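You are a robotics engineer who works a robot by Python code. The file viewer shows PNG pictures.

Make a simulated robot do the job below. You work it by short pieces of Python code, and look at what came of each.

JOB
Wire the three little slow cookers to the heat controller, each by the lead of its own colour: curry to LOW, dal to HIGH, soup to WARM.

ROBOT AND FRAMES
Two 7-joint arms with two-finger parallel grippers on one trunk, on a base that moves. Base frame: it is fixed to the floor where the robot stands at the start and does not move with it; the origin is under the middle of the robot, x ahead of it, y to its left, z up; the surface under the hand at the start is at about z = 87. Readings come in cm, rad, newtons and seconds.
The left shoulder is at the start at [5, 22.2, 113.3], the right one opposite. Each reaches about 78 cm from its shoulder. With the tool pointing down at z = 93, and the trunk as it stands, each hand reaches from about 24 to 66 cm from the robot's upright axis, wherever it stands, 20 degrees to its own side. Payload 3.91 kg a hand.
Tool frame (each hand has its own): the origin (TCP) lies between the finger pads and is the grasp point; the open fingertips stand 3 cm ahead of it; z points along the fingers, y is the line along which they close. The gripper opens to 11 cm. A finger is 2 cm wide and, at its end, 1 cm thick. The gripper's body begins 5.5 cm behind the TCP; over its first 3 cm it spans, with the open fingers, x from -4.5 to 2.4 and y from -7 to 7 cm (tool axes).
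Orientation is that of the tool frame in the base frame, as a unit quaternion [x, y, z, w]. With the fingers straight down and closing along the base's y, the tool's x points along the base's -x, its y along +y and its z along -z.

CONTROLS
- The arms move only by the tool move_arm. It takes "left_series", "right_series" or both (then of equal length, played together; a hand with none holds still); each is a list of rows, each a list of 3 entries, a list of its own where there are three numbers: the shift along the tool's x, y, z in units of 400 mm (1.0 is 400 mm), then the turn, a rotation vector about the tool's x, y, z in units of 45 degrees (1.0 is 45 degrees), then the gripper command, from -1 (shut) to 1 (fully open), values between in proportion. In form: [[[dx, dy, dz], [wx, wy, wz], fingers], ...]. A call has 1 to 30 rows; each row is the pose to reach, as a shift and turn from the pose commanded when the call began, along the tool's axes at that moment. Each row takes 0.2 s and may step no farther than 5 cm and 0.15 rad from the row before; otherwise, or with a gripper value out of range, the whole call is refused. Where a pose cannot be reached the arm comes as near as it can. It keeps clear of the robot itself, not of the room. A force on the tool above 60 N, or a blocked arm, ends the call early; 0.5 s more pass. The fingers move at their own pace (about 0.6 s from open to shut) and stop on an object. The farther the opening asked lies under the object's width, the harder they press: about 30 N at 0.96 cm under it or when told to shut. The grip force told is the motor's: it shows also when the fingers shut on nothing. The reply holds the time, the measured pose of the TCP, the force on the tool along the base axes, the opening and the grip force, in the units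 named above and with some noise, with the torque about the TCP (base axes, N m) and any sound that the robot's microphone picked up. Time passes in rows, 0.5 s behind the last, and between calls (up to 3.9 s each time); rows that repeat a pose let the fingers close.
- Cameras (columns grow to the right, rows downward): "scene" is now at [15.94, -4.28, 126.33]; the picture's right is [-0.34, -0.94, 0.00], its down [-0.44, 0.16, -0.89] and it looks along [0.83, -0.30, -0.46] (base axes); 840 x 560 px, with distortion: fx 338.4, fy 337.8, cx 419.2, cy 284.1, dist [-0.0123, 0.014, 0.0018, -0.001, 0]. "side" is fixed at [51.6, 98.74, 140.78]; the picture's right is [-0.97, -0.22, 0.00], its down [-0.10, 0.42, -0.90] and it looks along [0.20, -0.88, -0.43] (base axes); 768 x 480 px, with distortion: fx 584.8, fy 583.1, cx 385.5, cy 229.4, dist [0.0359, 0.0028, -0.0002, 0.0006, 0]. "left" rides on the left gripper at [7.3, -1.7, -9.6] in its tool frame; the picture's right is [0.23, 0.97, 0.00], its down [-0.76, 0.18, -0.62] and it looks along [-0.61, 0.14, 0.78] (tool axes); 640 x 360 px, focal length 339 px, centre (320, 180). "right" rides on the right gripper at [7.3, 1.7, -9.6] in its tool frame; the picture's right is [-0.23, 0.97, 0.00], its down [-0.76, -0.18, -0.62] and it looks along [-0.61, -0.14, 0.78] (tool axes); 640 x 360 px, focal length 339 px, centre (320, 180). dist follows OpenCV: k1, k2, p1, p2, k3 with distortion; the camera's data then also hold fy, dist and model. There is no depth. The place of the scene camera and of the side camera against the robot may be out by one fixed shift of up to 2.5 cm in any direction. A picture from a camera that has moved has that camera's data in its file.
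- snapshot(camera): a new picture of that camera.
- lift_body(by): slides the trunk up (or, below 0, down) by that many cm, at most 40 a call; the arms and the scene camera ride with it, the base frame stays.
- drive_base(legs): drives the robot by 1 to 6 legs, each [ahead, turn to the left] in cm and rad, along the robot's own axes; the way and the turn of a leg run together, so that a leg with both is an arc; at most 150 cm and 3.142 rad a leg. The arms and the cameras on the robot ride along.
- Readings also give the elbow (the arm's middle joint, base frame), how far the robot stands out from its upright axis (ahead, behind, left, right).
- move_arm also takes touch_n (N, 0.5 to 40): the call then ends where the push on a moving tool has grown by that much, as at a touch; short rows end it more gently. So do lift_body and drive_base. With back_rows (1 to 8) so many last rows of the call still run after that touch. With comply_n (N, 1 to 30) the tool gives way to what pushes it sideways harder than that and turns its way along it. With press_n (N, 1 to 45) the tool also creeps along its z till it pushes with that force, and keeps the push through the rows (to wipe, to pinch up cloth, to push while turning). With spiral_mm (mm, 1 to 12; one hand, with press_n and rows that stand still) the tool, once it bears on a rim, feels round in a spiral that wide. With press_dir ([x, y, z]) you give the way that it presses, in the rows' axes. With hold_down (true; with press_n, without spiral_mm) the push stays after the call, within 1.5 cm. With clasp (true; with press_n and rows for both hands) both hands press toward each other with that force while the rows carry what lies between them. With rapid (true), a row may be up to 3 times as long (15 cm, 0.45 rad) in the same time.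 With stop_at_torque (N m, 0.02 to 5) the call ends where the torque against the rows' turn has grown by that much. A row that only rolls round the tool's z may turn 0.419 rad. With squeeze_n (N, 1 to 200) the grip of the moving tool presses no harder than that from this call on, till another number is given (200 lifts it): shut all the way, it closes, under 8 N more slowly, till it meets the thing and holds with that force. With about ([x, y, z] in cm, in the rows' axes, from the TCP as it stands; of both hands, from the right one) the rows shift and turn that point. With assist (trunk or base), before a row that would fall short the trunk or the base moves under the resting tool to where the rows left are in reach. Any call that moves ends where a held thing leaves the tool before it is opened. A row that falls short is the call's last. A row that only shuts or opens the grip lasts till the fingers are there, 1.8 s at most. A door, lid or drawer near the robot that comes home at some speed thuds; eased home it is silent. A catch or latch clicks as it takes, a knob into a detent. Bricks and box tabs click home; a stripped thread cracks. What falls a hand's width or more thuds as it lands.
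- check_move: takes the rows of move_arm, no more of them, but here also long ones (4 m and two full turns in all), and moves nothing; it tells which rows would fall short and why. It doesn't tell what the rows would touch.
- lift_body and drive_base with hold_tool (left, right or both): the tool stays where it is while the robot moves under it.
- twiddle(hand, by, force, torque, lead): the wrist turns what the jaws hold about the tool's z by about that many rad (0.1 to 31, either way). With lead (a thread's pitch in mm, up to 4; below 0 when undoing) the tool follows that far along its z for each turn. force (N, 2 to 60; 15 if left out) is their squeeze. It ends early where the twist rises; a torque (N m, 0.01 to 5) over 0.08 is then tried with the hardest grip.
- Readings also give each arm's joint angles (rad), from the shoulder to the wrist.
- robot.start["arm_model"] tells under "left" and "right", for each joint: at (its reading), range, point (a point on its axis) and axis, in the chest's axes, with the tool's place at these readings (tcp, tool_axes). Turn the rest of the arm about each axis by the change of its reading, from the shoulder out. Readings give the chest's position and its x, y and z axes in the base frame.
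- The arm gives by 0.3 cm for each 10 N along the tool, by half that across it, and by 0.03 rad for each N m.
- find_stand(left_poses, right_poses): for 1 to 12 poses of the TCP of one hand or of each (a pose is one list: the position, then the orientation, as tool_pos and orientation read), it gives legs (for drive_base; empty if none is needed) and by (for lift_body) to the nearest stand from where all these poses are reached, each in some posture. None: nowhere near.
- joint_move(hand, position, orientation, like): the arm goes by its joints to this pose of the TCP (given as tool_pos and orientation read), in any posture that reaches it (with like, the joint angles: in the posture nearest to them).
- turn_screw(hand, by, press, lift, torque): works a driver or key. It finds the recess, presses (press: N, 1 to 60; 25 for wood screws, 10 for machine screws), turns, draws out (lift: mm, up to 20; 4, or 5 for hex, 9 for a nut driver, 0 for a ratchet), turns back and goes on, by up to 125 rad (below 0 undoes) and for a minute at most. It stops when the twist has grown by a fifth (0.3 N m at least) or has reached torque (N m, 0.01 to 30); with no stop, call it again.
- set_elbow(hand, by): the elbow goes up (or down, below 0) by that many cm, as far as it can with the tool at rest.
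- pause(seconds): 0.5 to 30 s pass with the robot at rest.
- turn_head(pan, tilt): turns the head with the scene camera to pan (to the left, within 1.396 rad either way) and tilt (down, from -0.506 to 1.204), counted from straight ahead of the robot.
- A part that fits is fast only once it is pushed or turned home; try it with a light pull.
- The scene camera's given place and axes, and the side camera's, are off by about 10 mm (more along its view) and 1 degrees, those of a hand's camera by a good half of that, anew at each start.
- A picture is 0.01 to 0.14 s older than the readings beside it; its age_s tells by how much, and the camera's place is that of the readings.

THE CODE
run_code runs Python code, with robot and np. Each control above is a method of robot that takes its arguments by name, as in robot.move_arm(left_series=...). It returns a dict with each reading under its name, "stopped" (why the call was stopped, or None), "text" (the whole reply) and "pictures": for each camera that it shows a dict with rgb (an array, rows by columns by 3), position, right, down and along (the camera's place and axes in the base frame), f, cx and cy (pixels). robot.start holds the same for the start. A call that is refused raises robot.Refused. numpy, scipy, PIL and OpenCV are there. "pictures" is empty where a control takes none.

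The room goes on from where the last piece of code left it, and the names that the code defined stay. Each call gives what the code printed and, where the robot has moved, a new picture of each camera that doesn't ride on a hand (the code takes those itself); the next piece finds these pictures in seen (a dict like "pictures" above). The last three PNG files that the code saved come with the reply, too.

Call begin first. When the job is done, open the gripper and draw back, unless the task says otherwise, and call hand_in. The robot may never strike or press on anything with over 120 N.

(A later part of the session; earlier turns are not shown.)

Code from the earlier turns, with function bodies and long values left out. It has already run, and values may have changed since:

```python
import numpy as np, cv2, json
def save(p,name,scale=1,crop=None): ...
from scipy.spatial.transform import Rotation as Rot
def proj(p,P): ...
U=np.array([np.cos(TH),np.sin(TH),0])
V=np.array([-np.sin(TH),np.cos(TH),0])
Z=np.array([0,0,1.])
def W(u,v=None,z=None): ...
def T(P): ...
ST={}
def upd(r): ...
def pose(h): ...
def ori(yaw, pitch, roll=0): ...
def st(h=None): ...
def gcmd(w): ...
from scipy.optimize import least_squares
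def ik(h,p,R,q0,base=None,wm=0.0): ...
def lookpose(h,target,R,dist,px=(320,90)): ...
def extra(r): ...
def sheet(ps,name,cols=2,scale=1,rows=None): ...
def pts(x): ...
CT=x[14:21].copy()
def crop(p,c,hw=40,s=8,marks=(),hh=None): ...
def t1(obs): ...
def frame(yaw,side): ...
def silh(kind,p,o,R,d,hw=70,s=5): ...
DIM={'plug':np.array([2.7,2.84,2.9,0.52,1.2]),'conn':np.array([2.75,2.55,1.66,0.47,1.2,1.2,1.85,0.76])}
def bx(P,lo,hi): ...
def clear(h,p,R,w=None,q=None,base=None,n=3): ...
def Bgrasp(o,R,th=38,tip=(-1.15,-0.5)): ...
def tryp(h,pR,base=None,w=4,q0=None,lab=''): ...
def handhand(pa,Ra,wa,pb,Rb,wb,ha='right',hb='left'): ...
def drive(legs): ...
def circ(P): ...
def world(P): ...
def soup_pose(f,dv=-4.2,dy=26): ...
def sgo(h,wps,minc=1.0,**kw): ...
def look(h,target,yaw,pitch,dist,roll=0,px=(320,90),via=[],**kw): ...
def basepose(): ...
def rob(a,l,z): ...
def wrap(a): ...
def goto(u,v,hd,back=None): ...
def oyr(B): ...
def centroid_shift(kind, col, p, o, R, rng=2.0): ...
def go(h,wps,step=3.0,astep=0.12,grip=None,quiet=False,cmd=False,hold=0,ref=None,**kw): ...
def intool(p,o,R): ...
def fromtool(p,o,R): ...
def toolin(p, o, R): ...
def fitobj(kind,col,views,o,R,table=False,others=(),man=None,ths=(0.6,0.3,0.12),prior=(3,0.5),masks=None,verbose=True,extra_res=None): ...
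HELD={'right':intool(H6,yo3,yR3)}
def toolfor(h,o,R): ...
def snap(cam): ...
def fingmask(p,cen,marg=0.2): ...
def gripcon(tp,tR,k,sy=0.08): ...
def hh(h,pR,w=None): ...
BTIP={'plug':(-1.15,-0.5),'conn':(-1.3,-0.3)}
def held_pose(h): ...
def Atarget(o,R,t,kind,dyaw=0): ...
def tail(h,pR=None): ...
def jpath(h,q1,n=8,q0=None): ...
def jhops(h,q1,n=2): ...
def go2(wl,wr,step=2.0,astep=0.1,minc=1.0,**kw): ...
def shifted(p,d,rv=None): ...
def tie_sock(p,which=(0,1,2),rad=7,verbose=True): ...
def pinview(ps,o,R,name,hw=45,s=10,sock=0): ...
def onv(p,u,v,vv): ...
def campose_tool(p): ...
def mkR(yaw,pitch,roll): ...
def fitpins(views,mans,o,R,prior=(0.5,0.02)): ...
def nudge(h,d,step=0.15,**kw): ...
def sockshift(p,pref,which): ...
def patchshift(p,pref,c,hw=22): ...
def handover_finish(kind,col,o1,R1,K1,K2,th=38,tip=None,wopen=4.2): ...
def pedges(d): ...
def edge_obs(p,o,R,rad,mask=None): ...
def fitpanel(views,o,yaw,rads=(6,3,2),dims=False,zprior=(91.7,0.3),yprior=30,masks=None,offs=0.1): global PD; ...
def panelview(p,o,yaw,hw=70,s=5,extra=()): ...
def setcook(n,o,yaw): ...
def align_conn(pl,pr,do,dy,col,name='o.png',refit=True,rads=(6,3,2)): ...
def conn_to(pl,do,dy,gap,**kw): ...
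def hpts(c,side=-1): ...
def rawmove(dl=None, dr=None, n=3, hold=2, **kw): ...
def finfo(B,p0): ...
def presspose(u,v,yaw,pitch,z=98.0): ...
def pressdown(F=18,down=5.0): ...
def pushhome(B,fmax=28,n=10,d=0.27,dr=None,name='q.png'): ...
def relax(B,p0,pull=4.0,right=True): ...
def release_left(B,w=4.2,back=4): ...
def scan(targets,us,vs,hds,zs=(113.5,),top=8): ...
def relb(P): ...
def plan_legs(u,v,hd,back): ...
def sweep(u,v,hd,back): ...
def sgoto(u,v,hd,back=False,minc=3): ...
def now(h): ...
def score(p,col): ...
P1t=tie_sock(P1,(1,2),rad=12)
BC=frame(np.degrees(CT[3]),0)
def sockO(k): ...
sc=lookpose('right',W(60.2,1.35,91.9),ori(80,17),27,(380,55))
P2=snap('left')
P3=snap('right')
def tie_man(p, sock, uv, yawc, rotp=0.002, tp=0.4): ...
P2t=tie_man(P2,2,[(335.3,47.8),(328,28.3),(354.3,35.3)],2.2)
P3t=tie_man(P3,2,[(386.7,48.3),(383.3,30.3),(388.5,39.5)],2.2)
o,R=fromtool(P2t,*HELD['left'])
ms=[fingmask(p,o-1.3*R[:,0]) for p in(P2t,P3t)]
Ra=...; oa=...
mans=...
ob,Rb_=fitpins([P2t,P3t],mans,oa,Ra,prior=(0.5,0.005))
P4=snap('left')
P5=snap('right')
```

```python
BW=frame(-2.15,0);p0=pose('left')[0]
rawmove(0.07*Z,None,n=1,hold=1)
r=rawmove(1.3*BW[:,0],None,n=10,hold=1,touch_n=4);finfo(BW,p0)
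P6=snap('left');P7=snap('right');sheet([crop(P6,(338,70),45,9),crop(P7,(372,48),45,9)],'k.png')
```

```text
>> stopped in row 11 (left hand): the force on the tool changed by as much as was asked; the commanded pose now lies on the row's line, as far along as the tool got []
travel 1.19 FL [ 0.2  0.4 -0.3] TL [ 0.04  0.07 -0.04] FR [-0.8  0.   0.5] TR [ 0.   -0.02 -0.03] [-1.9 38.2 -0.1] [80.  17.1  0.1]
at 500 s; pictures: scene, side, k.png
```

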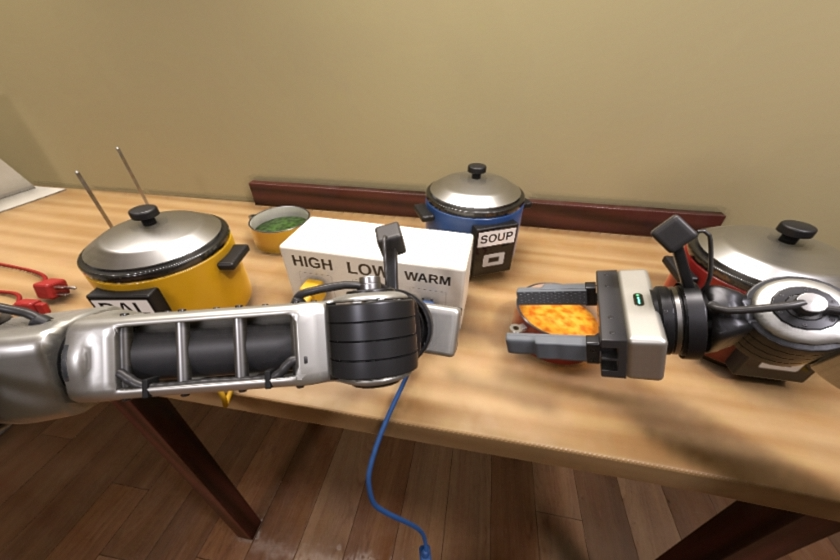

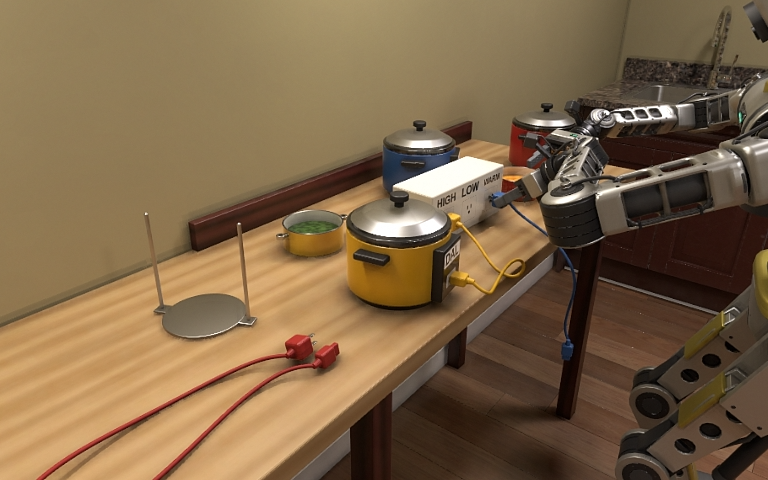

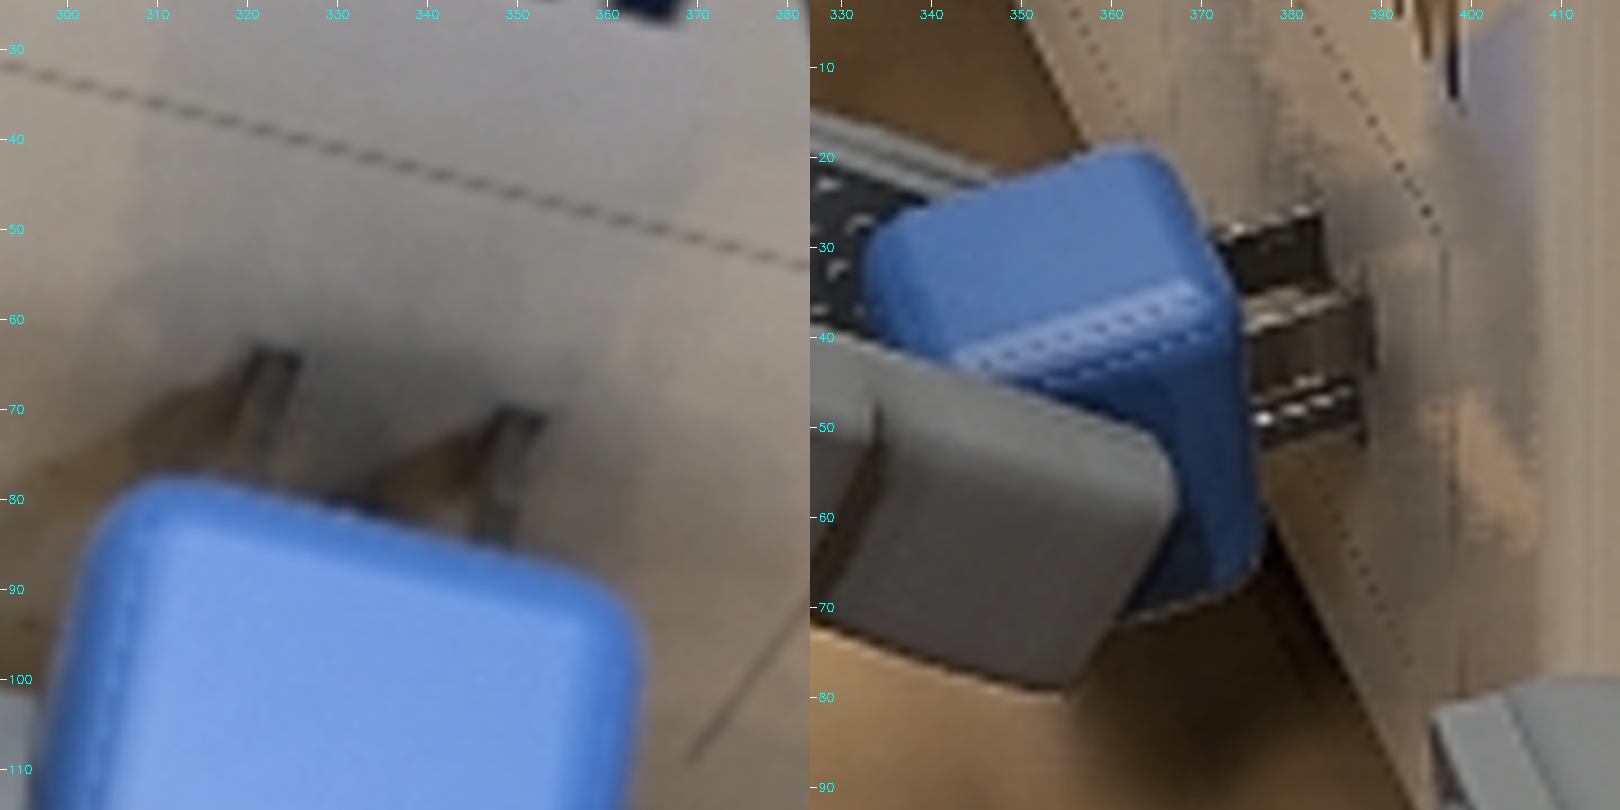

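```python
pr=presspose(66.5,1.5,80,62,z=100.5);p,R=pose('right')
wps=[(p+9*Z-1*V,ori(80,35)),(pr[0]+3*Z-6*V,pr[1]),pr]
for w_ in wps: print(hh('right',w_))
sgo('right',wps,step=2,grip=gcmd(0.3),minc=1.0);st('left')
pressdown(17,4.0);st('left')
```

```text
(np.float64(4.99), np.float64(4.97))
(np.float64(8.82), np.float64(8.79))
(np.float64(6.07), np.float64(5.15))
path right err 0.00 margin 0.46 [(2.4, 'ctrl:fin'), (5.2, 'rbowl:body'), (6.5, 'soup:body'), (7.4, 'soup:fin')] qend [ 1.65  0.33 -1.51  1.1  -1.33  1.24 -0.46]
right uvz [ 66.14   0.05 103.63] ypr [80.  62.   0.1] F [-0.2  0.1 -0.5] Tq [0.01 0.   0.  ] w 0.33 g 0.0 q [ 1.53  0.31 -1.29  1.11 -1.52  1.35 -0.44] elb [ 47. -31. 114.]
left uvz [55.96  1.67 93.65] ypr [-2.1 38.1 -0.2] F [-0.8  0.5  0.1] Tq [ 0.04 -0.   -0.02] w 2.7 g 30.2 q [ 1.19  0.41 -1.5   1.96  0.34 -1.4  -1.78] elb [ 33.  30. 105.]
>> stopped in row 10 (right hand): the force on the tool changed by as much as was asked; the commanded pose now lies on the row's line, as far along as the tool got ["stopped in row 10 (right hand): the force on the tool changed by as much as was asked; the commanded pose now lies on the row's line, as far along as the tool got"]
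right uvz [ 66.18   0.03 101.63] ypr [79.9 62.1  0.2] F [-0.2 -0.8  0.3] Tq [ 0.01 -0.02  0.01] w 0.33 g 0.1 q [ 1.5   0.32 -1.3   1.11 -1.54  1.32 -0.45] elb [ 46. -31. 113.]
Fz 6.7; Fz 10.5; Fz 12.2; Fz 13.1; Fz 16.2; right uvz [ 66.15  -0.   101.62] ypr [80.  61.4  0.5] F [-0.2 -2.1 16.2] Tq [0.05 0.03 0.01] w 0.32 g 0.0 q [ 1.49  0.32 -1.3   1.12 -1.54  1.31 -0.45] elb [ 47. -31. 113.]
left uvz [55.94  1.66 93.66] ypr [-1.9 38.1 -0.2] F [ 1.1 -0.  -2.3] Tq [0.03 0.06 0.04] w 2.7 g 29.9 q [ 1.19  0.41 -1.5   1.96  0.34 -1.4  -1.78] elb [ 33.  30. 105.]
at 512 s; pictures: scene, side
```

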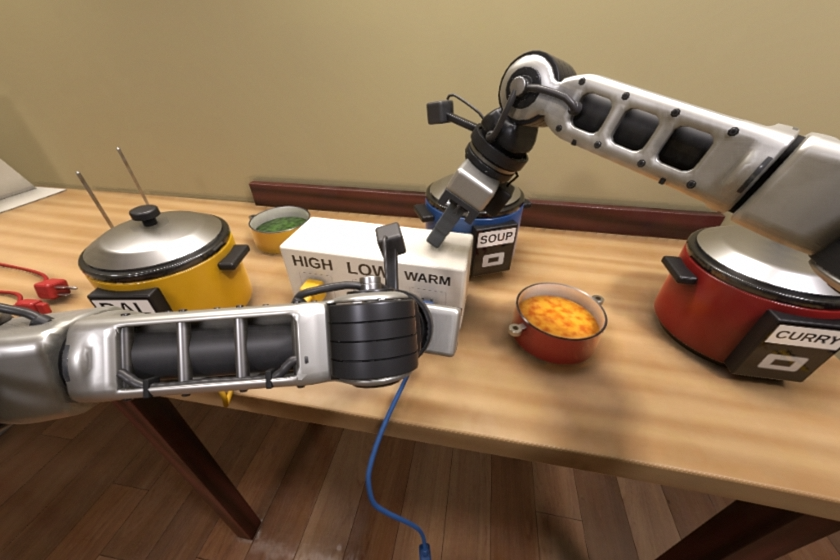

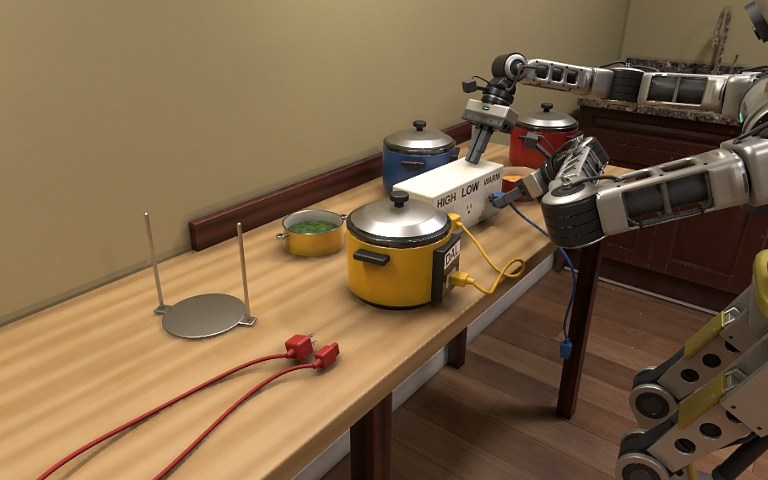

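```python
p0=pushhome(BW,fmax=26,n=10)
```

```text
travel 0.03 FL [-5.3  2.  -0.6] TL [0.05 0.18 0.12] FR [ 1.1 -2.7 15.6] TR [ 0.03  0.01 -0.03] [-1.9 38.4 -0.3] [79.9 61.4  0.7]
travel 0.26 FL [-6.1  1.6 -1.5] TL [0.06 0.13 0.08] FR [ 1.6 -1.6 14.9] TR [ 0.08 -0.04  0.  ] [-2.2 38.2 -0.2] [79.9 61.4  0.7]
travel 0.56 FL [-7.7 -0.6  0. ] TL [0.06 0.14 0.02] FR [ 1.7 -1.5 15. ] TR [0.06 0.01 0.03] [-2.2 38.4 -0.3] [80.  61.2  0.6]
travel 0.67 FL [-9.4  2.1  0.1] TL [0.09 0.18 0.12] FR [ 3.2 -0.1 14.9] TR [ 0.01 -0.05  0.01] [-1.8 38.4 -0.4] [80.  61.2  0.6]
travel 0.71 FL [-12.7   1.9   0.1] TL [0.04 0.21 0.16] FR [ 2.8 -1.8 14.7] TR [ 0.05 -0.04 -0.01] [-2.  38.5 -0.3] [79.9 61.3  0.7]
>> None ['heard: snap']
travel 1.19 FL [-11.5   1.9  -0.8] TL [0.08 0.26 0.12] FR [ 2.1 -1.4 14.4] TR [0.06 0.01 0.02] [-2.1 38.6 -0.3] [79.9 61.3  0.7]
travel 1.21 FL [-15.2   1.9  -1. ] TL [0.06 0.23 0.11] FR [ 2.1 -1.1 14.5] TR [ 0.1  -0.06  0.  ] [-2.1 38.6 -0.2] [80.  61.3  0.7]
travel 1.23 FL [-22.2   1.6   2. ] TL [0.09 0.17 0.16] FR [ 3.8 -0.3 14.4] TR [ 0.03 -0.08  0.01] [-2.2 38.7 -0.2] [79.9 61.3  0.8]
at 521 s; pictures: scene, side, q.png
```

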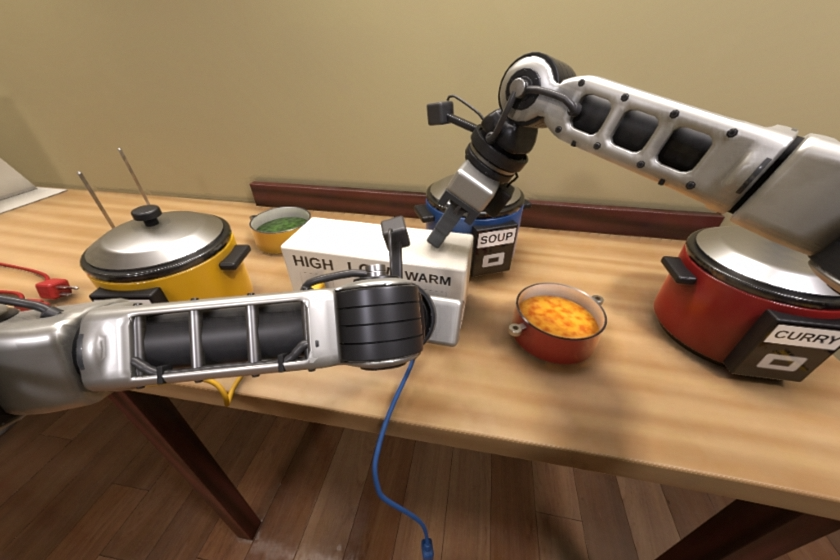

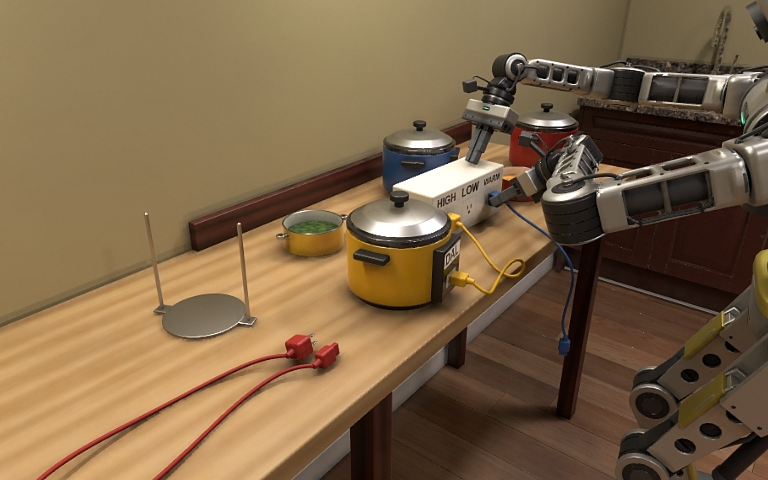

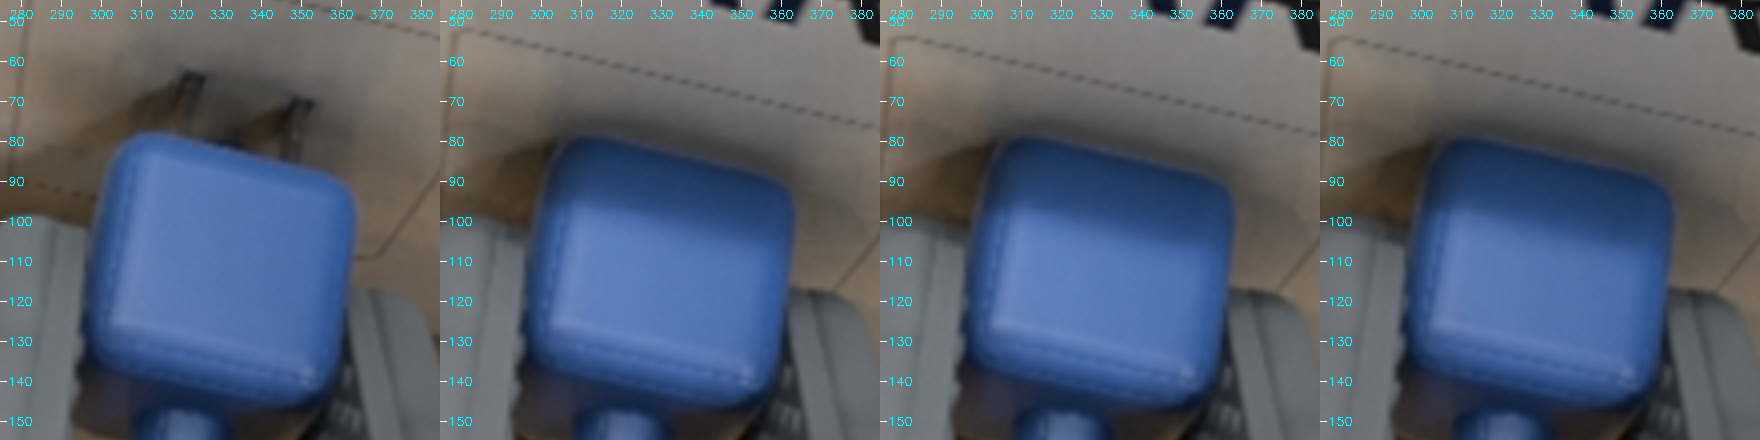

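```python
relax(BW,p0,pull=4.0,right=False)
release_left(BW)
p,R=pose('right');go('right',[(p+6*Z,R)],step=1)
p,R=pose('left');sgo('left',[(p-5*R[:,2]+5*Z,R)],step=1.5)
L=snap('left');Rr=snap('right');sheet([L,Rr],'c.png')
```

```text
travel 1.23 FL [-10.3  -1.1  -1.1] TL [0.07 0.16 0.06] FR [ 0.7 -1.1 15.8] TR [ 0.05 -0.01  0.  ] [-2.  38.5 -0.3] [80.  61.3  0.6]
travel 1.23 FL [-2.3 -1.9 -2.1] TL [-0.01  0.2  -0.02] FR [-0.5 -0.7 16.8] TR [ 0.04  0.03 -0.02] [-2.1 38.5 -0.2] [80.1 61.4  0.4]
travel 1.22 FL [ 2.3 -2.3 -1.8] TL [ 0.05  0.12 -0.1 ] FR [-0.5 -1.4 16.3] TR [ 0.03  0.06 -0.01] [-2.3 38.1 -0.3] [80.1 61.4  0.4]
travel 1.22 FL [ 2.3 -2.4 -2.5] TL [ 0.06  0.1  -0.09] FR [-0.7 -1.6 16.1] TR [0.02 0.08 0.  ] [-2.3 37.9 -0.3] [80.1 61.4  0.4]
travel 1.12 FL [ 4.3 -1.6 -2.1] TL [ 0.01  0.11 -0.09] FR [-1.2 -2.  17.6] TR [-0.01  0.05  0.03] [-2.1 37.9 -0.2] [80.1 61.4  0.4]
left uvz [54.09  1.87 96.17] ypr [-2.2 37.9 -0.3] F [-0.5 -0.3 -0.5] Tq [0.   0.   0.04] w 4.2 g 0.1 q [ 1.22  0.44 -1.48  2.06  0.38 -1.48 -1.78] elb [ 33.  31. 105.]
right uvz [ 66.32  -0.06 106.56] ypr [80.1 62.   0.2] F [ 0.1 -0.  -0.1] Tq [0. 0. 0.] w 0.32 g 0.1 q [ 1.58  0.29 -1.27  1.07 -1.5   1.4  -0.44] elb [ 47. -30. 116.]
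path left err 0.00 margin 0.28 [(4.7, 'ctrl:fin'), (7.8, 'table:fin'), (10.3, 'table:body'), (11.4, 'ctrl:body')] qend [ 1.82  0.45 -1.76  2.24  0.78 -1.42 -1.43]
left uvz [ 50.     2.04 104.01] ypr [-2.  38.2 -0.3] F [-0.5  0.4  0.4] Tq [ 0.04 -0.01 -0.01] w 4.2 g 0.1 q [ 1.35  0.44 -1.34  2.24  0.58 -1.7  -1.77] elb [ 34.  31. 109.]
at 533 s; pictures: scene, side, c.png
```

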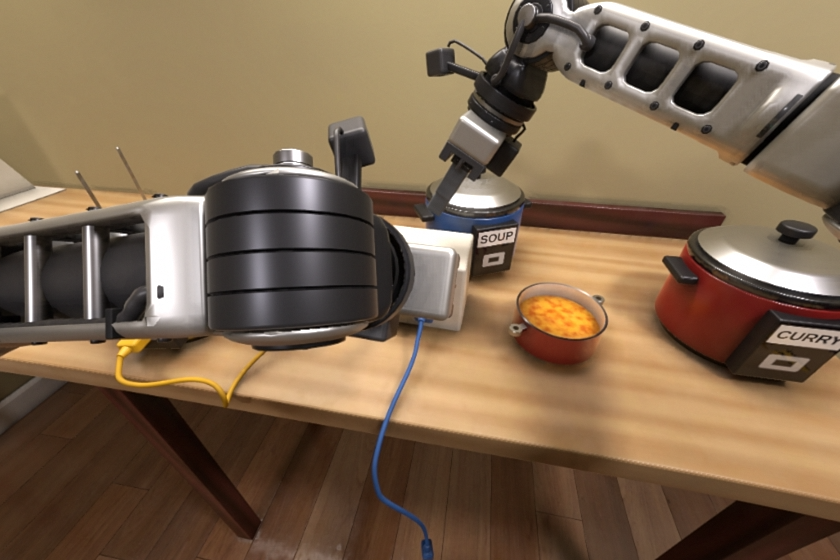

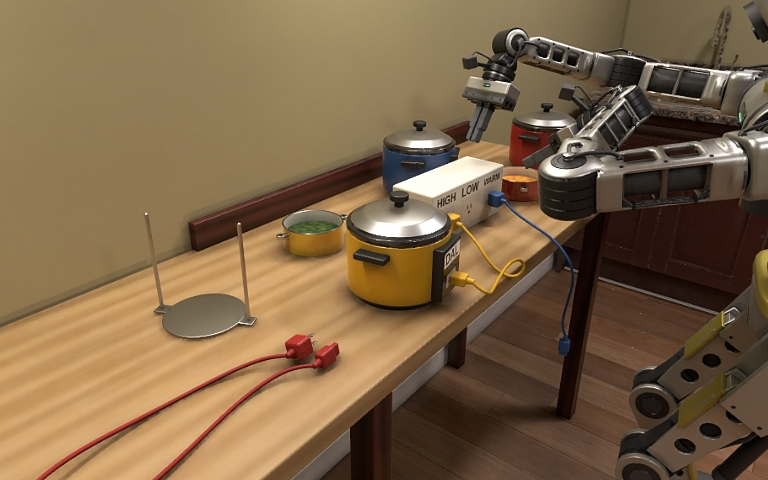

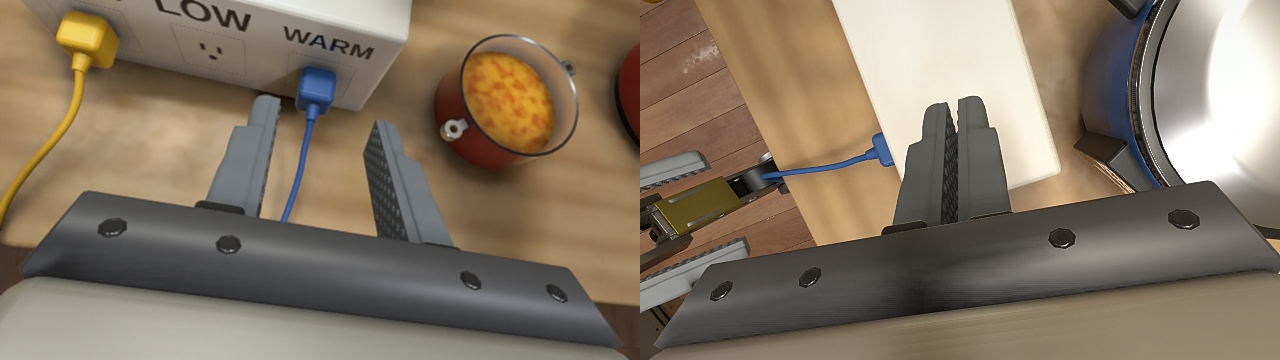

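```python
S=snap('scene');D=snap('side')
print(t1([(S,428,548),(D,563,346)]),t1([(S,376,470),(D,574,272)]),t1([(S,424,530),(D,565,335)]))
sgo('right',[(W(58,-14,112),ori(80,50))],step=3,grip=gcmd(5))
sgo('left',[(W(48,10,112),ori(-20,38))],step=3)
r=drive([[-12,0]]);print(basepose())
upd(robot.turn_head(pan=-0.1,tilt=0.85));S=snap('scene');D=snap('side');save(S,'a.png',1.5)
```

```text
(array([41.47, -3.04, 57.33]), [0.1, 0.1]) (array([40.51,  3.84, 81.43]), [1.3, 1.3]) (array([41.87, -2.22, 61.22]), [0.84, 0.84])
path right err 0.00 margin 0.74 [(5.9, 'ctrl:fin'), (6.7, 'soup:fin'), (10.0, 'soup:body'), (12.3, 'ctrl:body')] qend [ 1.71  0.96 -1.36  1.74 -1.17  1.23 -0.4 ]
right uvz [ 58.06 -13.78 112.  ] ypr [79.9 49.8 -0.2] F [-0.3  0.2  0. ] Tq [-0.02  0.01  0.03] w 4.97 g 0.1 q [ 1.48  0.9  -1.05  1.74 -1.3   1.36 -0.35] elb [ 41. -47. 114.]
path left err 0.00 margin 0.17 [(10.3, 'ctrl:fin'), (15.6, 'table:fin'), (18.3, 'table:body'), (18.5, 'ctrl:body')] qend [ 1.81  0.96 -1.45  2.34  1.16 -1.14 -2.15]
left uvz [ 48.09   9.92 112.18] ypr [-19.8  37.7   0. ] F [-0.3  0.4  0.4] Tq [ 0.   -0.01  0.  ] w 4.2 g 0.1 q [ 1.43  0.88 -1.03  2.33  1.1  -1.36 -2.26] elb [ 25.  40. 113.]
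(np.float64(-3.8178984633344037), np.float64(-9.724636308040974), np.float64(10.332280444650925))
at 539 s; pictures: scene, side, a.png
```

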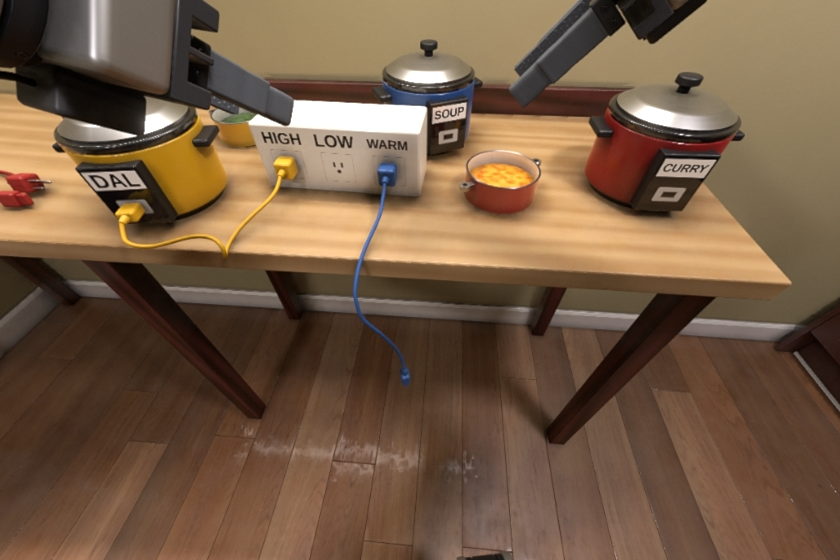

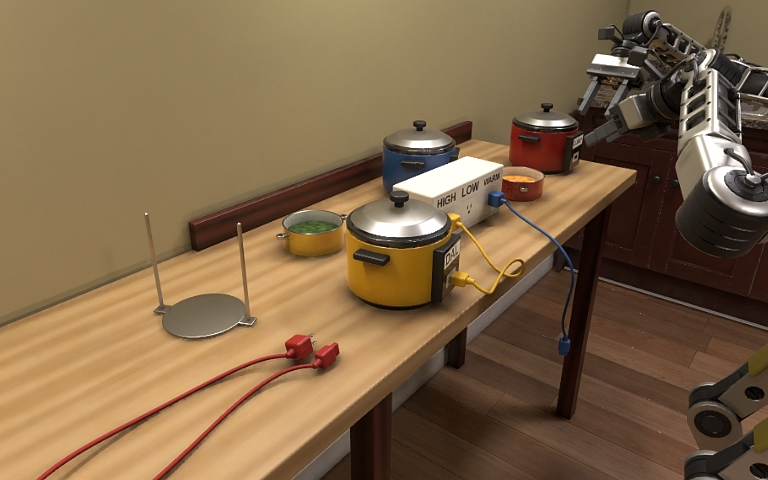

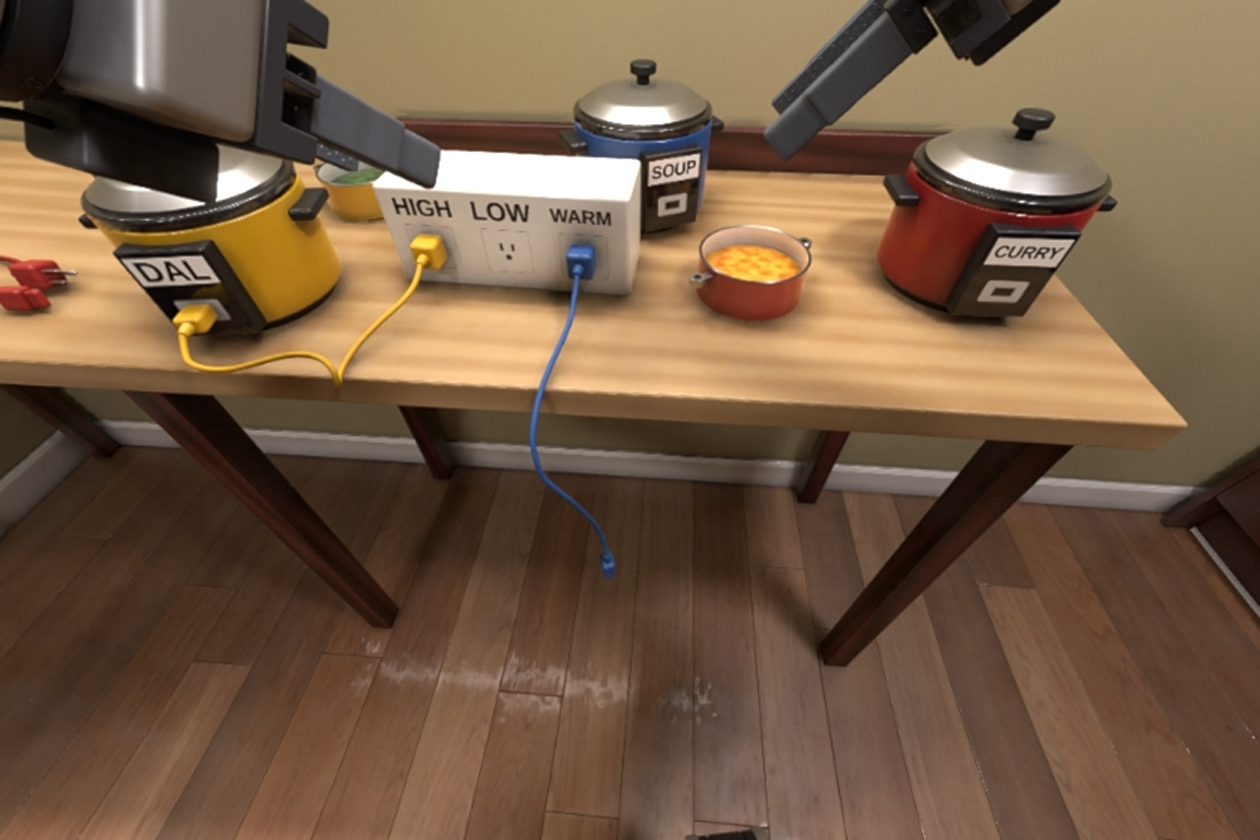

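```python
sheet([crop(S,(405,374),24,14),crop(D,(564,345),24,14)],'k.png')
def hang(yaw):
    # nose down; object's z (top face) points along table yaw
    zc=np.cos(np.radians(yaw))*U+np.sin(np.radians(yaw))*V;x=-Z
    return np.stack([x,np.cross(zc,x),zc],1)
oc=W(41.5,-3,56)
best=[]
for yaw in (90,120,150):
  pb,Rb=Bgrasp(oc,hang(yaw),50,BTIP['conn'])
  for b in [(-4,-10,10,85),(-4,-10,0,85),(-4,-10,0,75),(-4,0,0,85),(-4,-10,10,95),(-4,-20,0,85)]:
    res=[]
    for q0 in ([0.8,0.7,-1.5,1.7,-1,-0.3,2.5],[0.8,0.7,-1.5,1.7,1,0.3,-0.5],[0.8,0.7,-1.5,1.7,-1,-0.3,-2.9],[0.5,0.4,-0.7,1.2,1,-0.8,0.5],[0.5,0.4,-0.7,1.2,-1,0.8,2]):
        q,e,m=ik('left',pb,Rb,np.array(q0,float),b)
        if e<0.2: res.append((round(m,2),q.round(2).tolist(),clear('left',pb,Rb,4,q,b,1)))
    res.sort(reverse=True);print(yaw,b,res[:2])
```

```text
90 (-4, -10, 10, 85) [(np.float64(0.96), [1.2, 0.56, -1.47, 1.45, -1.08, 0.95, 1.98], [(7.2, 'table:fore')]), (np.float64(0.95), [1.15, 0.55, -1.39, 1.45, -1.14, 0.99, 2.0], [(7.2, 'table:fore')])]
90 (-4, -10, 0, 85) [(np.float64(0.87), [1.15, 0.83, -1.43, 1.65, -1.1, 0.86, 2.04], [(7.2, 'table:fore')]), (np.float64(0.87), [1.08, 0.82, -1.33, 1.65, -1.17, 0.91, 2.07], [(7.2, 'table:fore')])]
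90 (-4, -10, 0, 75) [(np.float64(0.77), [1.44, 0.89, -1.51, 1.75, -0.99, 0.93, 2.19], [(7.2, 'table:fore')]), (np.float64(0.77), [1.17, 0.84, -1.15, 1.75, 1.95, -1.09, -0.85], [(7.2, 'table:fore')])]
90 (-4, 0, 0, 85) [(np.float64(0.91), [0.92, 0.52, -1.11, 1.6, 1.6, -0.99, -0.8], [(7.2, 'table:fore')]), (np.float64(0.89), [0.85, 0.49, -1.01, 1.6, 1.53, -1.07, -0.8], [(7.2, 'table:fore')])]
90 (-4, -10, 10, 95) [(np.float64(0.85), [0.98, 0.45, -1.4, 1.22, -1.14, 0.94, 1.76], [(7.2, 'table:fore')]), (np.float64(0.85), [0.94, 0.44, -1.32, 1.22, -1.22, 0.98, 1.78], [(7.2, 'table:fore')])]
90 (-4, -20, 0, 85) [(np.float64(0.94), [1.07, 1.02, -1.33, 1.57, -0.96, 1.04, 1.79], [(7.2, 'table:fore')]), (np.float64(0.94), [1.0, 1.01, -1.23, 1.57, -1.02, 1.07, 1.82], [(7.2, 'table:fore')])]
120 (-4, -10, 10, 85) [(np.float64(0.67), [0.89, 0.65, -1.17, 1.84, 1.22, -0.8, -0.23], [(11.7, 'table:fore')]), (np.float64(0.67), [0.77, 0.6, -1.02, 1.84, 1.18, -0.9, -0.28], [(11.7, 'table:fore')])]
120 (-4, -10, 0, 85) [(np.float64(0.51), [0.84, 0.91, -1.16, 2.0, 1.16, -0.7, -0.07], [(11.7, 'table:fore')]), (np.float64(0.51), [0.63, 0.83, -0.9, 2.0, 1.13, -0.84, -0.17], [(11.7, 'table:fore')])]
120 (-4, -10, 0, 75) [(np.float64(0.41), [1.08, 0.95, -1.12, 2.11, 1.32, -0.87, 0.03], [(11.7, 'table:fore')]), (np.float64(0.41), [0.89, 0.88, -0.89, 2.11, 1.27, -1.01, -0.01], [(11.7, 'table:fore')])]
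120 (-4, 0, 0, 85) [(np.float64(0.58), [1.35, 0.63, -1.78, 1.93, 0.79, -0.52, 0.64], [(11.6, 'table:fore')]), (np.float64(0.58), [0.84, 0.59, -1.18, 1.93, 0.86, -0.85, 0.17], [(11.7, 'table:fore')])]
120 (-4, -10, 10, 95) [(np.float64(0.89), [0.68, 0.56, -1.14, 1.63, 1.21, -0.67, -0.48], [(11.7, 'table:fore')]), (np.float64(0.89), [0.57, 0.51, -0.99, 1.63, 1.15, -0.77, -0.54], [(11.7, 'table:fore')])]
120 (-4, -20, 0, 85) [(np.float64(0.56), [0.78, 1.17, -1.1, 1.95, 1.62, -0.62, -0.55], [(11.7, 'table:fore')]), (np.float64(0.56), [0.4, 1.02, -0.6, 1.95, 1.48, -0.85, -0.56], [(11.7, 'table:fore')])]
150 (-4, -10, 10, 85) [(np.float64(0.46), [1.05, 0.62, -1.49, 2.05, 0.43, -0.95, 0.94], [(14.8, 'table:body')]), (np.float64(0.46), [0.96, 0.61, -1.39, 2.05, 0.43, -0.98, 0.86], [(14.8, 'table:body')])]
150 (-4, -10, 0, 85) [(np.float64(0.32), [0.84, 0.81, -1.29, 2.19, 0.35, -1.03, 0.94], [(14.8, 'table:body')]), (np.float64(0.32), [0.65, 0.76, -1.08, 2.19, 0.36, -1.08, 0.78], [(14.8, 'table:body')])]
150 (-4, -10, 0, 75) [(np.float64(0.2), [1.41, 0.87, -1.54, 2.31, -2.47, 1.09, -2.03], [(14.8, 'table:body')]), (np.float64(0.2), [1.24, 0.85, -1.36, 2.31, 0.67, -1.16, 1.02], [(14.8, 'table:body')])]
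150 (-4, 0, 0, 85) [(np.float64(0.47), [0.91, 0.46, -1.38, 2.04, 0.26, -1.22, 1.04], [(14.8, 'table:body')]), (np.float64(0.47), [0.88, 0.45, -1.35, 2.04, 0.25, -1.23, 1.01], [(14.8, 'table:body')])]
150 (-4, -10, 10, 95) [(np.float64(0.69), [0.79, 0.56, -1.46, 1.83, 0.2, -0.77, 0.9], [(14.8, 'table:body')]), (np.float64(0.69), [0.68, 0.55, -1.34, 1.83, 0.22, -0.78, 0.77], [(14.8, 'table:body')])]
150 (-4, -20, 0, 85) [(np.float64(0.29), [0.85, 1.17, -1.29, 2.22, 0.5, -0.72, 0.84], [(14.8, 'table:body')]), (np.float64(0.29), [0.54, 1.11, -0.94, 2.22, 0.56, -0.79, 0.66], [(14.8, 'table:body')])]
at 539 s; pictures: k.png
```

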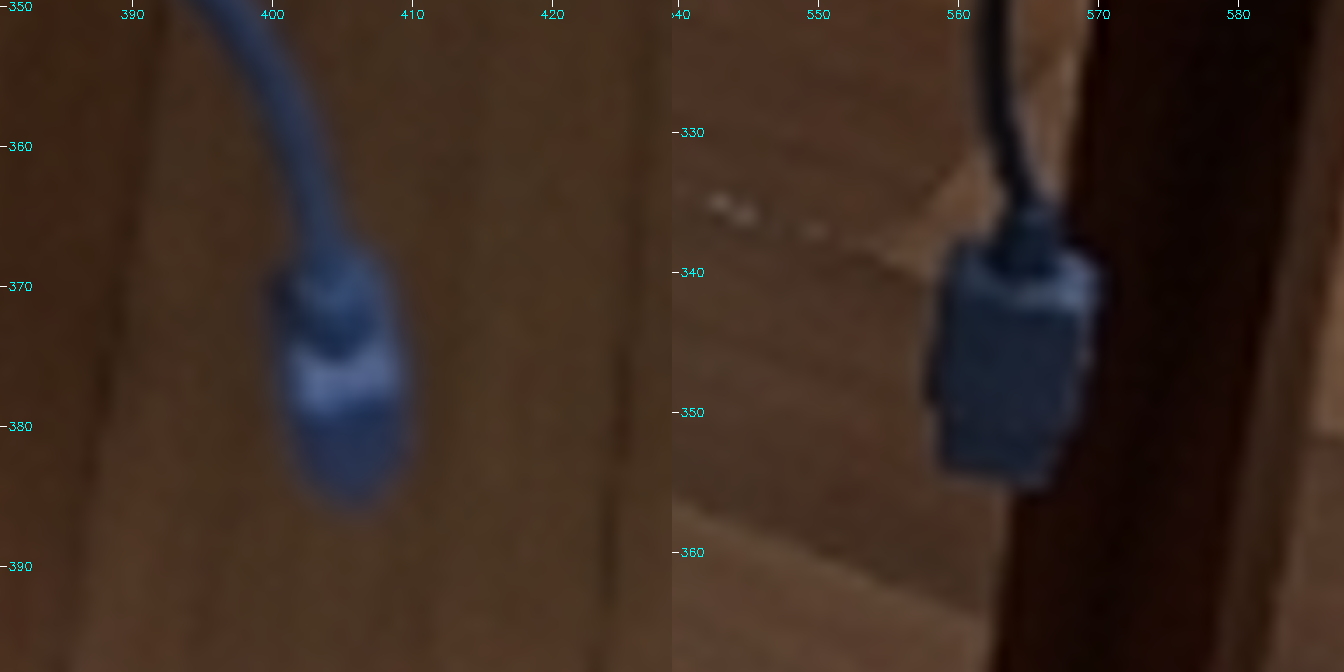

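```python
world0=world
XOB={'yloop':([32,18,86],[46,33,96])}
def world(P):
    o=world0(P)
    for k,(a,b) in XOB.items(): o[k]=bx(P,a,b)
    return o
bF=(-3.8,-9.7,10.3,90)
Rh=hang(100);pb,Rb=Bgrasp(oc,Rh,50,BTIP['conn'])
qg=tryp('left',(pb,Rb),bF,q0=np.array([0.9,0.5,-1.2,1.45,1.7,-0.95,-0.9]))
qp=tryp('left',(pb-7*Rb[:,2]-2*U,Rb),bF,q0=qg)
sc=lookpose('right',W(41.5,-3,57.5),ori(40,20),24,(320,70))
qr=tryp('right',sc,bF,q0=np.array([0.8,0.6,-0.8,1.7,-1.3,0.6,-0.5]),w=7)
print(handhand(*sc,7,pb,Rb,4,'right','left'))
print(ST['left_joint angles'],ST['right_joint angles'])
```

```text
left [41.2 -1.  59.2] [100. 140.  -0.] q [ 0.78  0.49 -1.02  1.51  1.57 -1.02 -0.95] err 0.00 m 0.89 elb [14. 29. 72.] [(8.3, 'table:fore'), (8.3, 'table:wrist'), (9.1, 'yloop:fore')]
 left [38.2  4.2 63.7] [100. 140.  -0.] q [ 0.77  0.69 -0.94  1.71  1.65 -1.09 -0.91] err 0.00 m 0.80 elb [11. 34. 74.] [(5.1, 'yloop:fore'), (5.1, 'yloop:wrist'), (6.9, 'table:fore')]
 right [ 32.5 -10.8  62.8] [40. 20.  0.] q [ 0.35  0.89 -1.27  2.35 -0.54 -0.87 -1.87] err 0.00 m 0.16 elb [ 16. -51.  71.] [(16.9, 'table:cam'), (19.6, 'table:body'), (21.2, 'table:fin')]
(np.float64(5.93), np.float64(5.93))
[1.433, 0.878, -1.035, 2.334, 1.096, -1.36, -2.255] [1.482, 0.897, -1.056, 1.737, -1.302, 1.363, -0.347]
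at 539 s; pictures: none, as the robot has not moved
```

```python
r=drive([[-12,0]]);print(basepose())
qp=tryp('left',(pb-7*Rb[:,2]-1.5*U-2.5*Z,Rb),bF,q0=qg)
sc=lookpose('right',W(41.5,-3,57.5),ori(52,15),24,(320,70))
qr=tryp('right',sc,bF,q0=np.array([0.8,0.6,-0.8,1.7,-1.3,0.6,-0.5]),w=7)
jpath('left',qp,6);jpath('right',qr,6)
```

```text
(np.float64(-15.405740603052028), np.float64(-12.369691041876278), np.float64(10.618759342216338))
 left [38.7  4.2 61.2] [100. 140.  -0.] q [ 0.73  0.66 -0.93  1.65  1.63 -1.08 -0.98] err 0.00 m 0.87 elb [11. 33. 73.] [(7.5, 'yloop:fore'), (7.6, 'yloop:wrist'), (8.2, 'table:fore')]
 right [ 34.1 -12.8  61.7] [52. 15.  0.] q [ 0.39  1.06 -1.27  2.23 -0.81 -0.45 -1.54] err 0.00 m 0.29 elb [ 16. -54.  75.] [(16.0, 'table:cam'), (18.6, 'table:body'), (21.3, 'table:fin')]
[ 24.   6. 112.] [-19.7  37.8  -0. ] [(17.5, 'yloop:fin')] (np.float64(17.48), np.float64(20.27)) 
[ 26.   5. 107.] [-6.1 48.5 22.3] [(14.3, 'yloop:fin')] (np.float64(16.69), np.float64(18.17)) 
[ 27.   4. 102.] [19.1 70.4 37.3] [(11.0, 'yloop:body')] (np.float64(16.75), np.float64(16.73)) 
[28.  3. 97.] [ 53.6 109.7  37.7] [(4.9, 'yloop:cam')] (np.float64(16.11), np.float64(16.11)) 
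[27.  3. 92.] [ 81.6 131.4  22.8] [(3.3, 'yloop:cam')] (np.float64(19.38), np.float64(19.38)) 
[27.  2. 86.] [100.3 140.    0. ] [(1.8, 'yloop:body')] (np.float64(25.61), np.float64(25.6)) 
[ 34. -18. 112.] [80.  49.9 -0.2] [(23.1, 'table:fin')] (np.float64(17.24), np.float64(20.08)) 
[ 32. -13. 106.] [88.  35.3 -0.2] [(18.9, 'table:fin')] (np.float64(13.64), np.float64(17.99)) 
[ 30. -11. 101.] [87.8 21.4  0.8] [(15.0, 'table:body')] (np.float64(12.75), np.float64(17.14)) 
[ 28. -10.  97.] [80.  11.3  0.6] [(13.6, 'table:body')] (np.float64(14.74), np.float64(18.21)) 
[ 25. -11.  92.] [67.1  8.6 -0.6] [(16.0, 'table:body')] (np.float64(19.18), np.float64(21.25)) 
[ 22. -15.  86.] [52.3 15.  -0. ] [(18.4, 'table:fin')] (np.float64(25.54), np.float64(25.47))
at 540 s; pictures: scene, side
```

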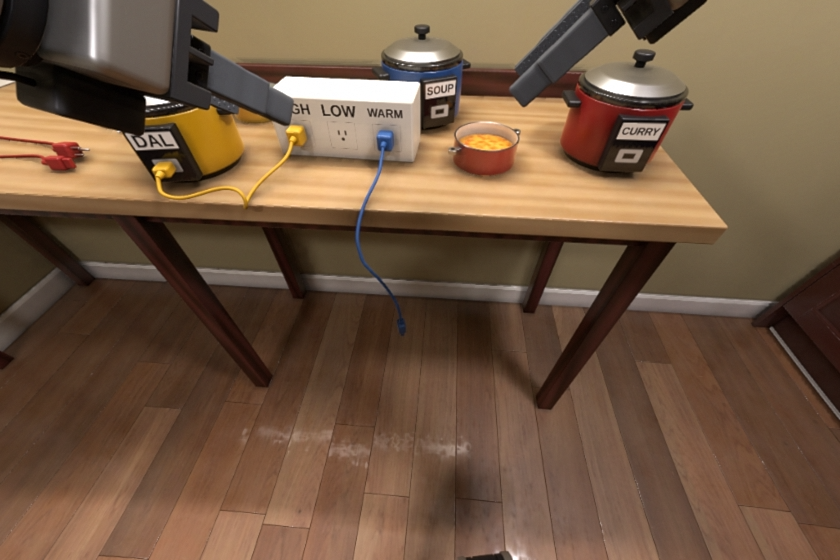

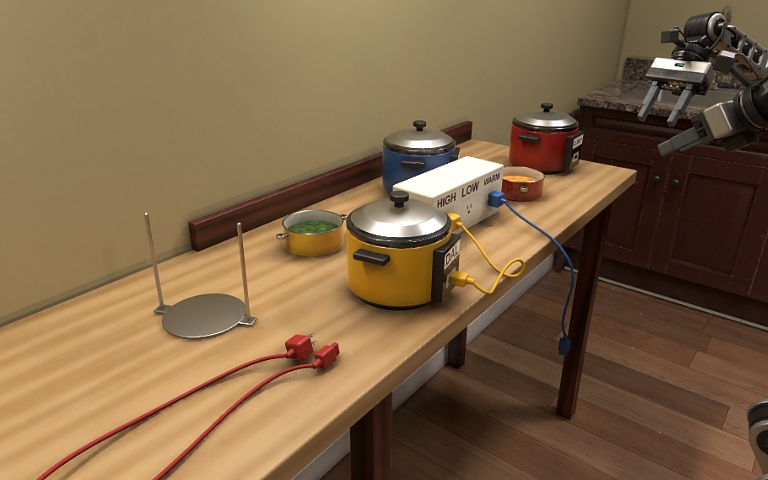

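```python
r=drive([[-6,0]]);assert not r['stopped']
r=jhops('left',qp,2);assert not r['stopped']
r=jhops('right',qr,2);assert not r['stopped']
r=upd(robot.lift_body(by=float(90-ST['chest position'][2])));print(r['stopped'],extra(r))
upd(robot.turn_head(pan=-0.05,tilt=0.7));st();now('left');now('right')
```

```text
>> None []
left uvz [21.49  2.58 99.67] ypr [36.7 90.9 39.8] F [ 0.4 -0.  -0.2] Tq [-0.    0.03 -0.01] w 4.2 g 0.0 q [ 1.1   0.78 -1.    1.98  1.38 -1.2  -1.61] elb [ -4.  33. 105.]
>> None []
left uvz [20.8   0.96 86.06] ypr [100.3 140.2  -0. ] F [ 0.5 -0.5  0.2] Tq [-0.01  0.   -0.02] w 4.2 g 0.1 q [ 0.74  0.67 -0.96  1.65  1.66 -1.06 -0.98] elb [-7. 29. 98.]
>> None []
right uvz [ 22.64 -11.33  99.17] ypr [84.8 15.6  0.9] F [-0.3  0.1 -0.5] Tq [-0.01  0.   -0.01] w 4.97 g 0.1 q [ 0.91  0.96 -1.12  1.98 -1.09  0.48 -0.92] elb [  6. -54. 104.]
>> None []
right uvz [ 16.49 -15.9   86.25] ypr [52.5 15.2  0. ] F [ 0.7  0.8 -0.3] Tq [ 0.01  0.02 -0.04] w 4.97 g 0.1 q [ 0.41  1.05 -1.28  2.22 -0.8  -0.45 -1.54] elb [ -1. -57. 100.]
None []
left uvz [20.97  0.94 61.4 ] ypr [100.1 140.1   0.1] F [ 0.8  0.  -0.1] Tq [ 0.01 -0.    0.  ] w 4.2 g 0.1 q [ 0.74  0.66 -0.95  1.64  1.65 -1.07 -0.99] elb [-7. 30. 73.]
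right uvz [ 16.31 -15.9   61.67] ypr [52.6 15.1  0.1] F [0.5 0.1 0.8] Tq [-0.01  0.03  0.05] w 4.97 g 0.1 q [ 0.37  1.04 -1.25  2.21 -0.79 -0.44 -1.57] elb [ -2. -57.  75.]
base uv [-21.9 -13.7] hd 10.7 chest z 90.21 out [50.0, 29.3, 46.7, 53.4] t 552.6
left clear now [(13.6, 'yloop:wrist'), (13.8, 'yloop:fore'), (15.8, 'yloop:body'), (21.2, 'table:body')]
right clear now [(31.6, 'table:body'), (31.7, 'table:cam'), (32.2, 'table:fin'), (37.5, 'table:wrist')]
at 553 s; pictures: scene, side
```

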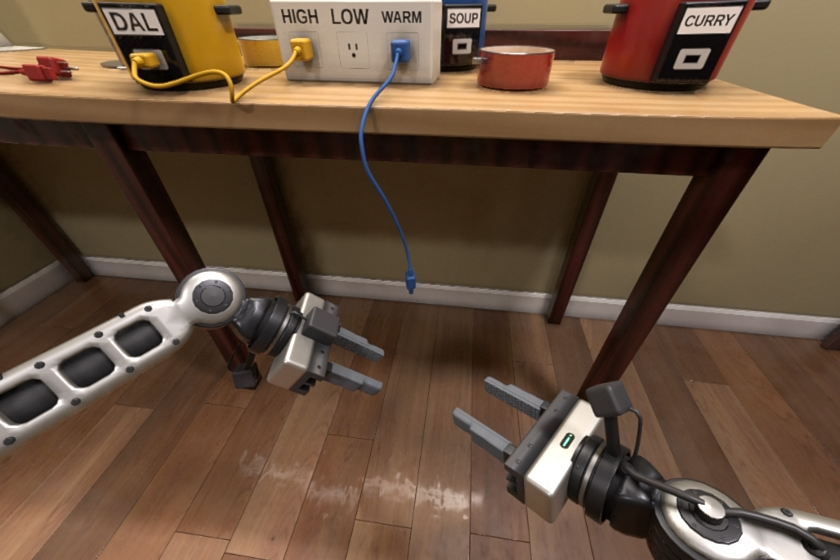

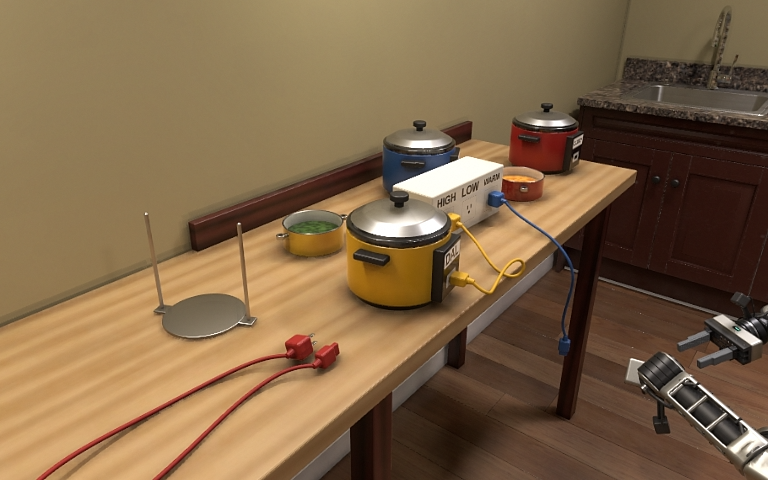

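```python
XOB['apron']=([48.0,-52,75],[53,170,83])
r=drive([[17,0]]);assert not r['stopped'];st();now('left')
robot.pause(seconds=0.5);H1=snap('left');H2=snap('right');S=snap('scene');sheet([H1,H2],'c.png')
```

```text
left uvz [37.54  3.99 61.33] ypr [100.2 140.    0.2] F [ 0.1 -0.4 -0.2] Tq [-0.03 -0.01  0.03] w 4.2 g 0.0 q [ 0.74  0.66 -0.95  1.64  1.65 -1.07 -0.99] elb [10. 33. 73.]
right uvz [ 32.95 -12.79  61.64] ypr [52.7 15.1 -0.1] F [-0.3 -0.1 -0.2] Tq [0.04 0.01 0.  ] w 4.97 g 0.1 q [ 0.37  1.04 -1.25  2.21 -0.79 -0.43 -1.56] elb [ 15. -54.  75.]
base uv [ -5.1 -10.3] hd 10.6 chest z 90.25 out [50.0, 29.3, 46.7, 53.4] t 554.2
left clear now [(5.3, 'apron:body'), (7.4, 'yloop:fore'), (7.5, 'yloop:wrist'), (8.2, 'apron:wrist')]
at 555 s; pictures: scene, side, c.png
```

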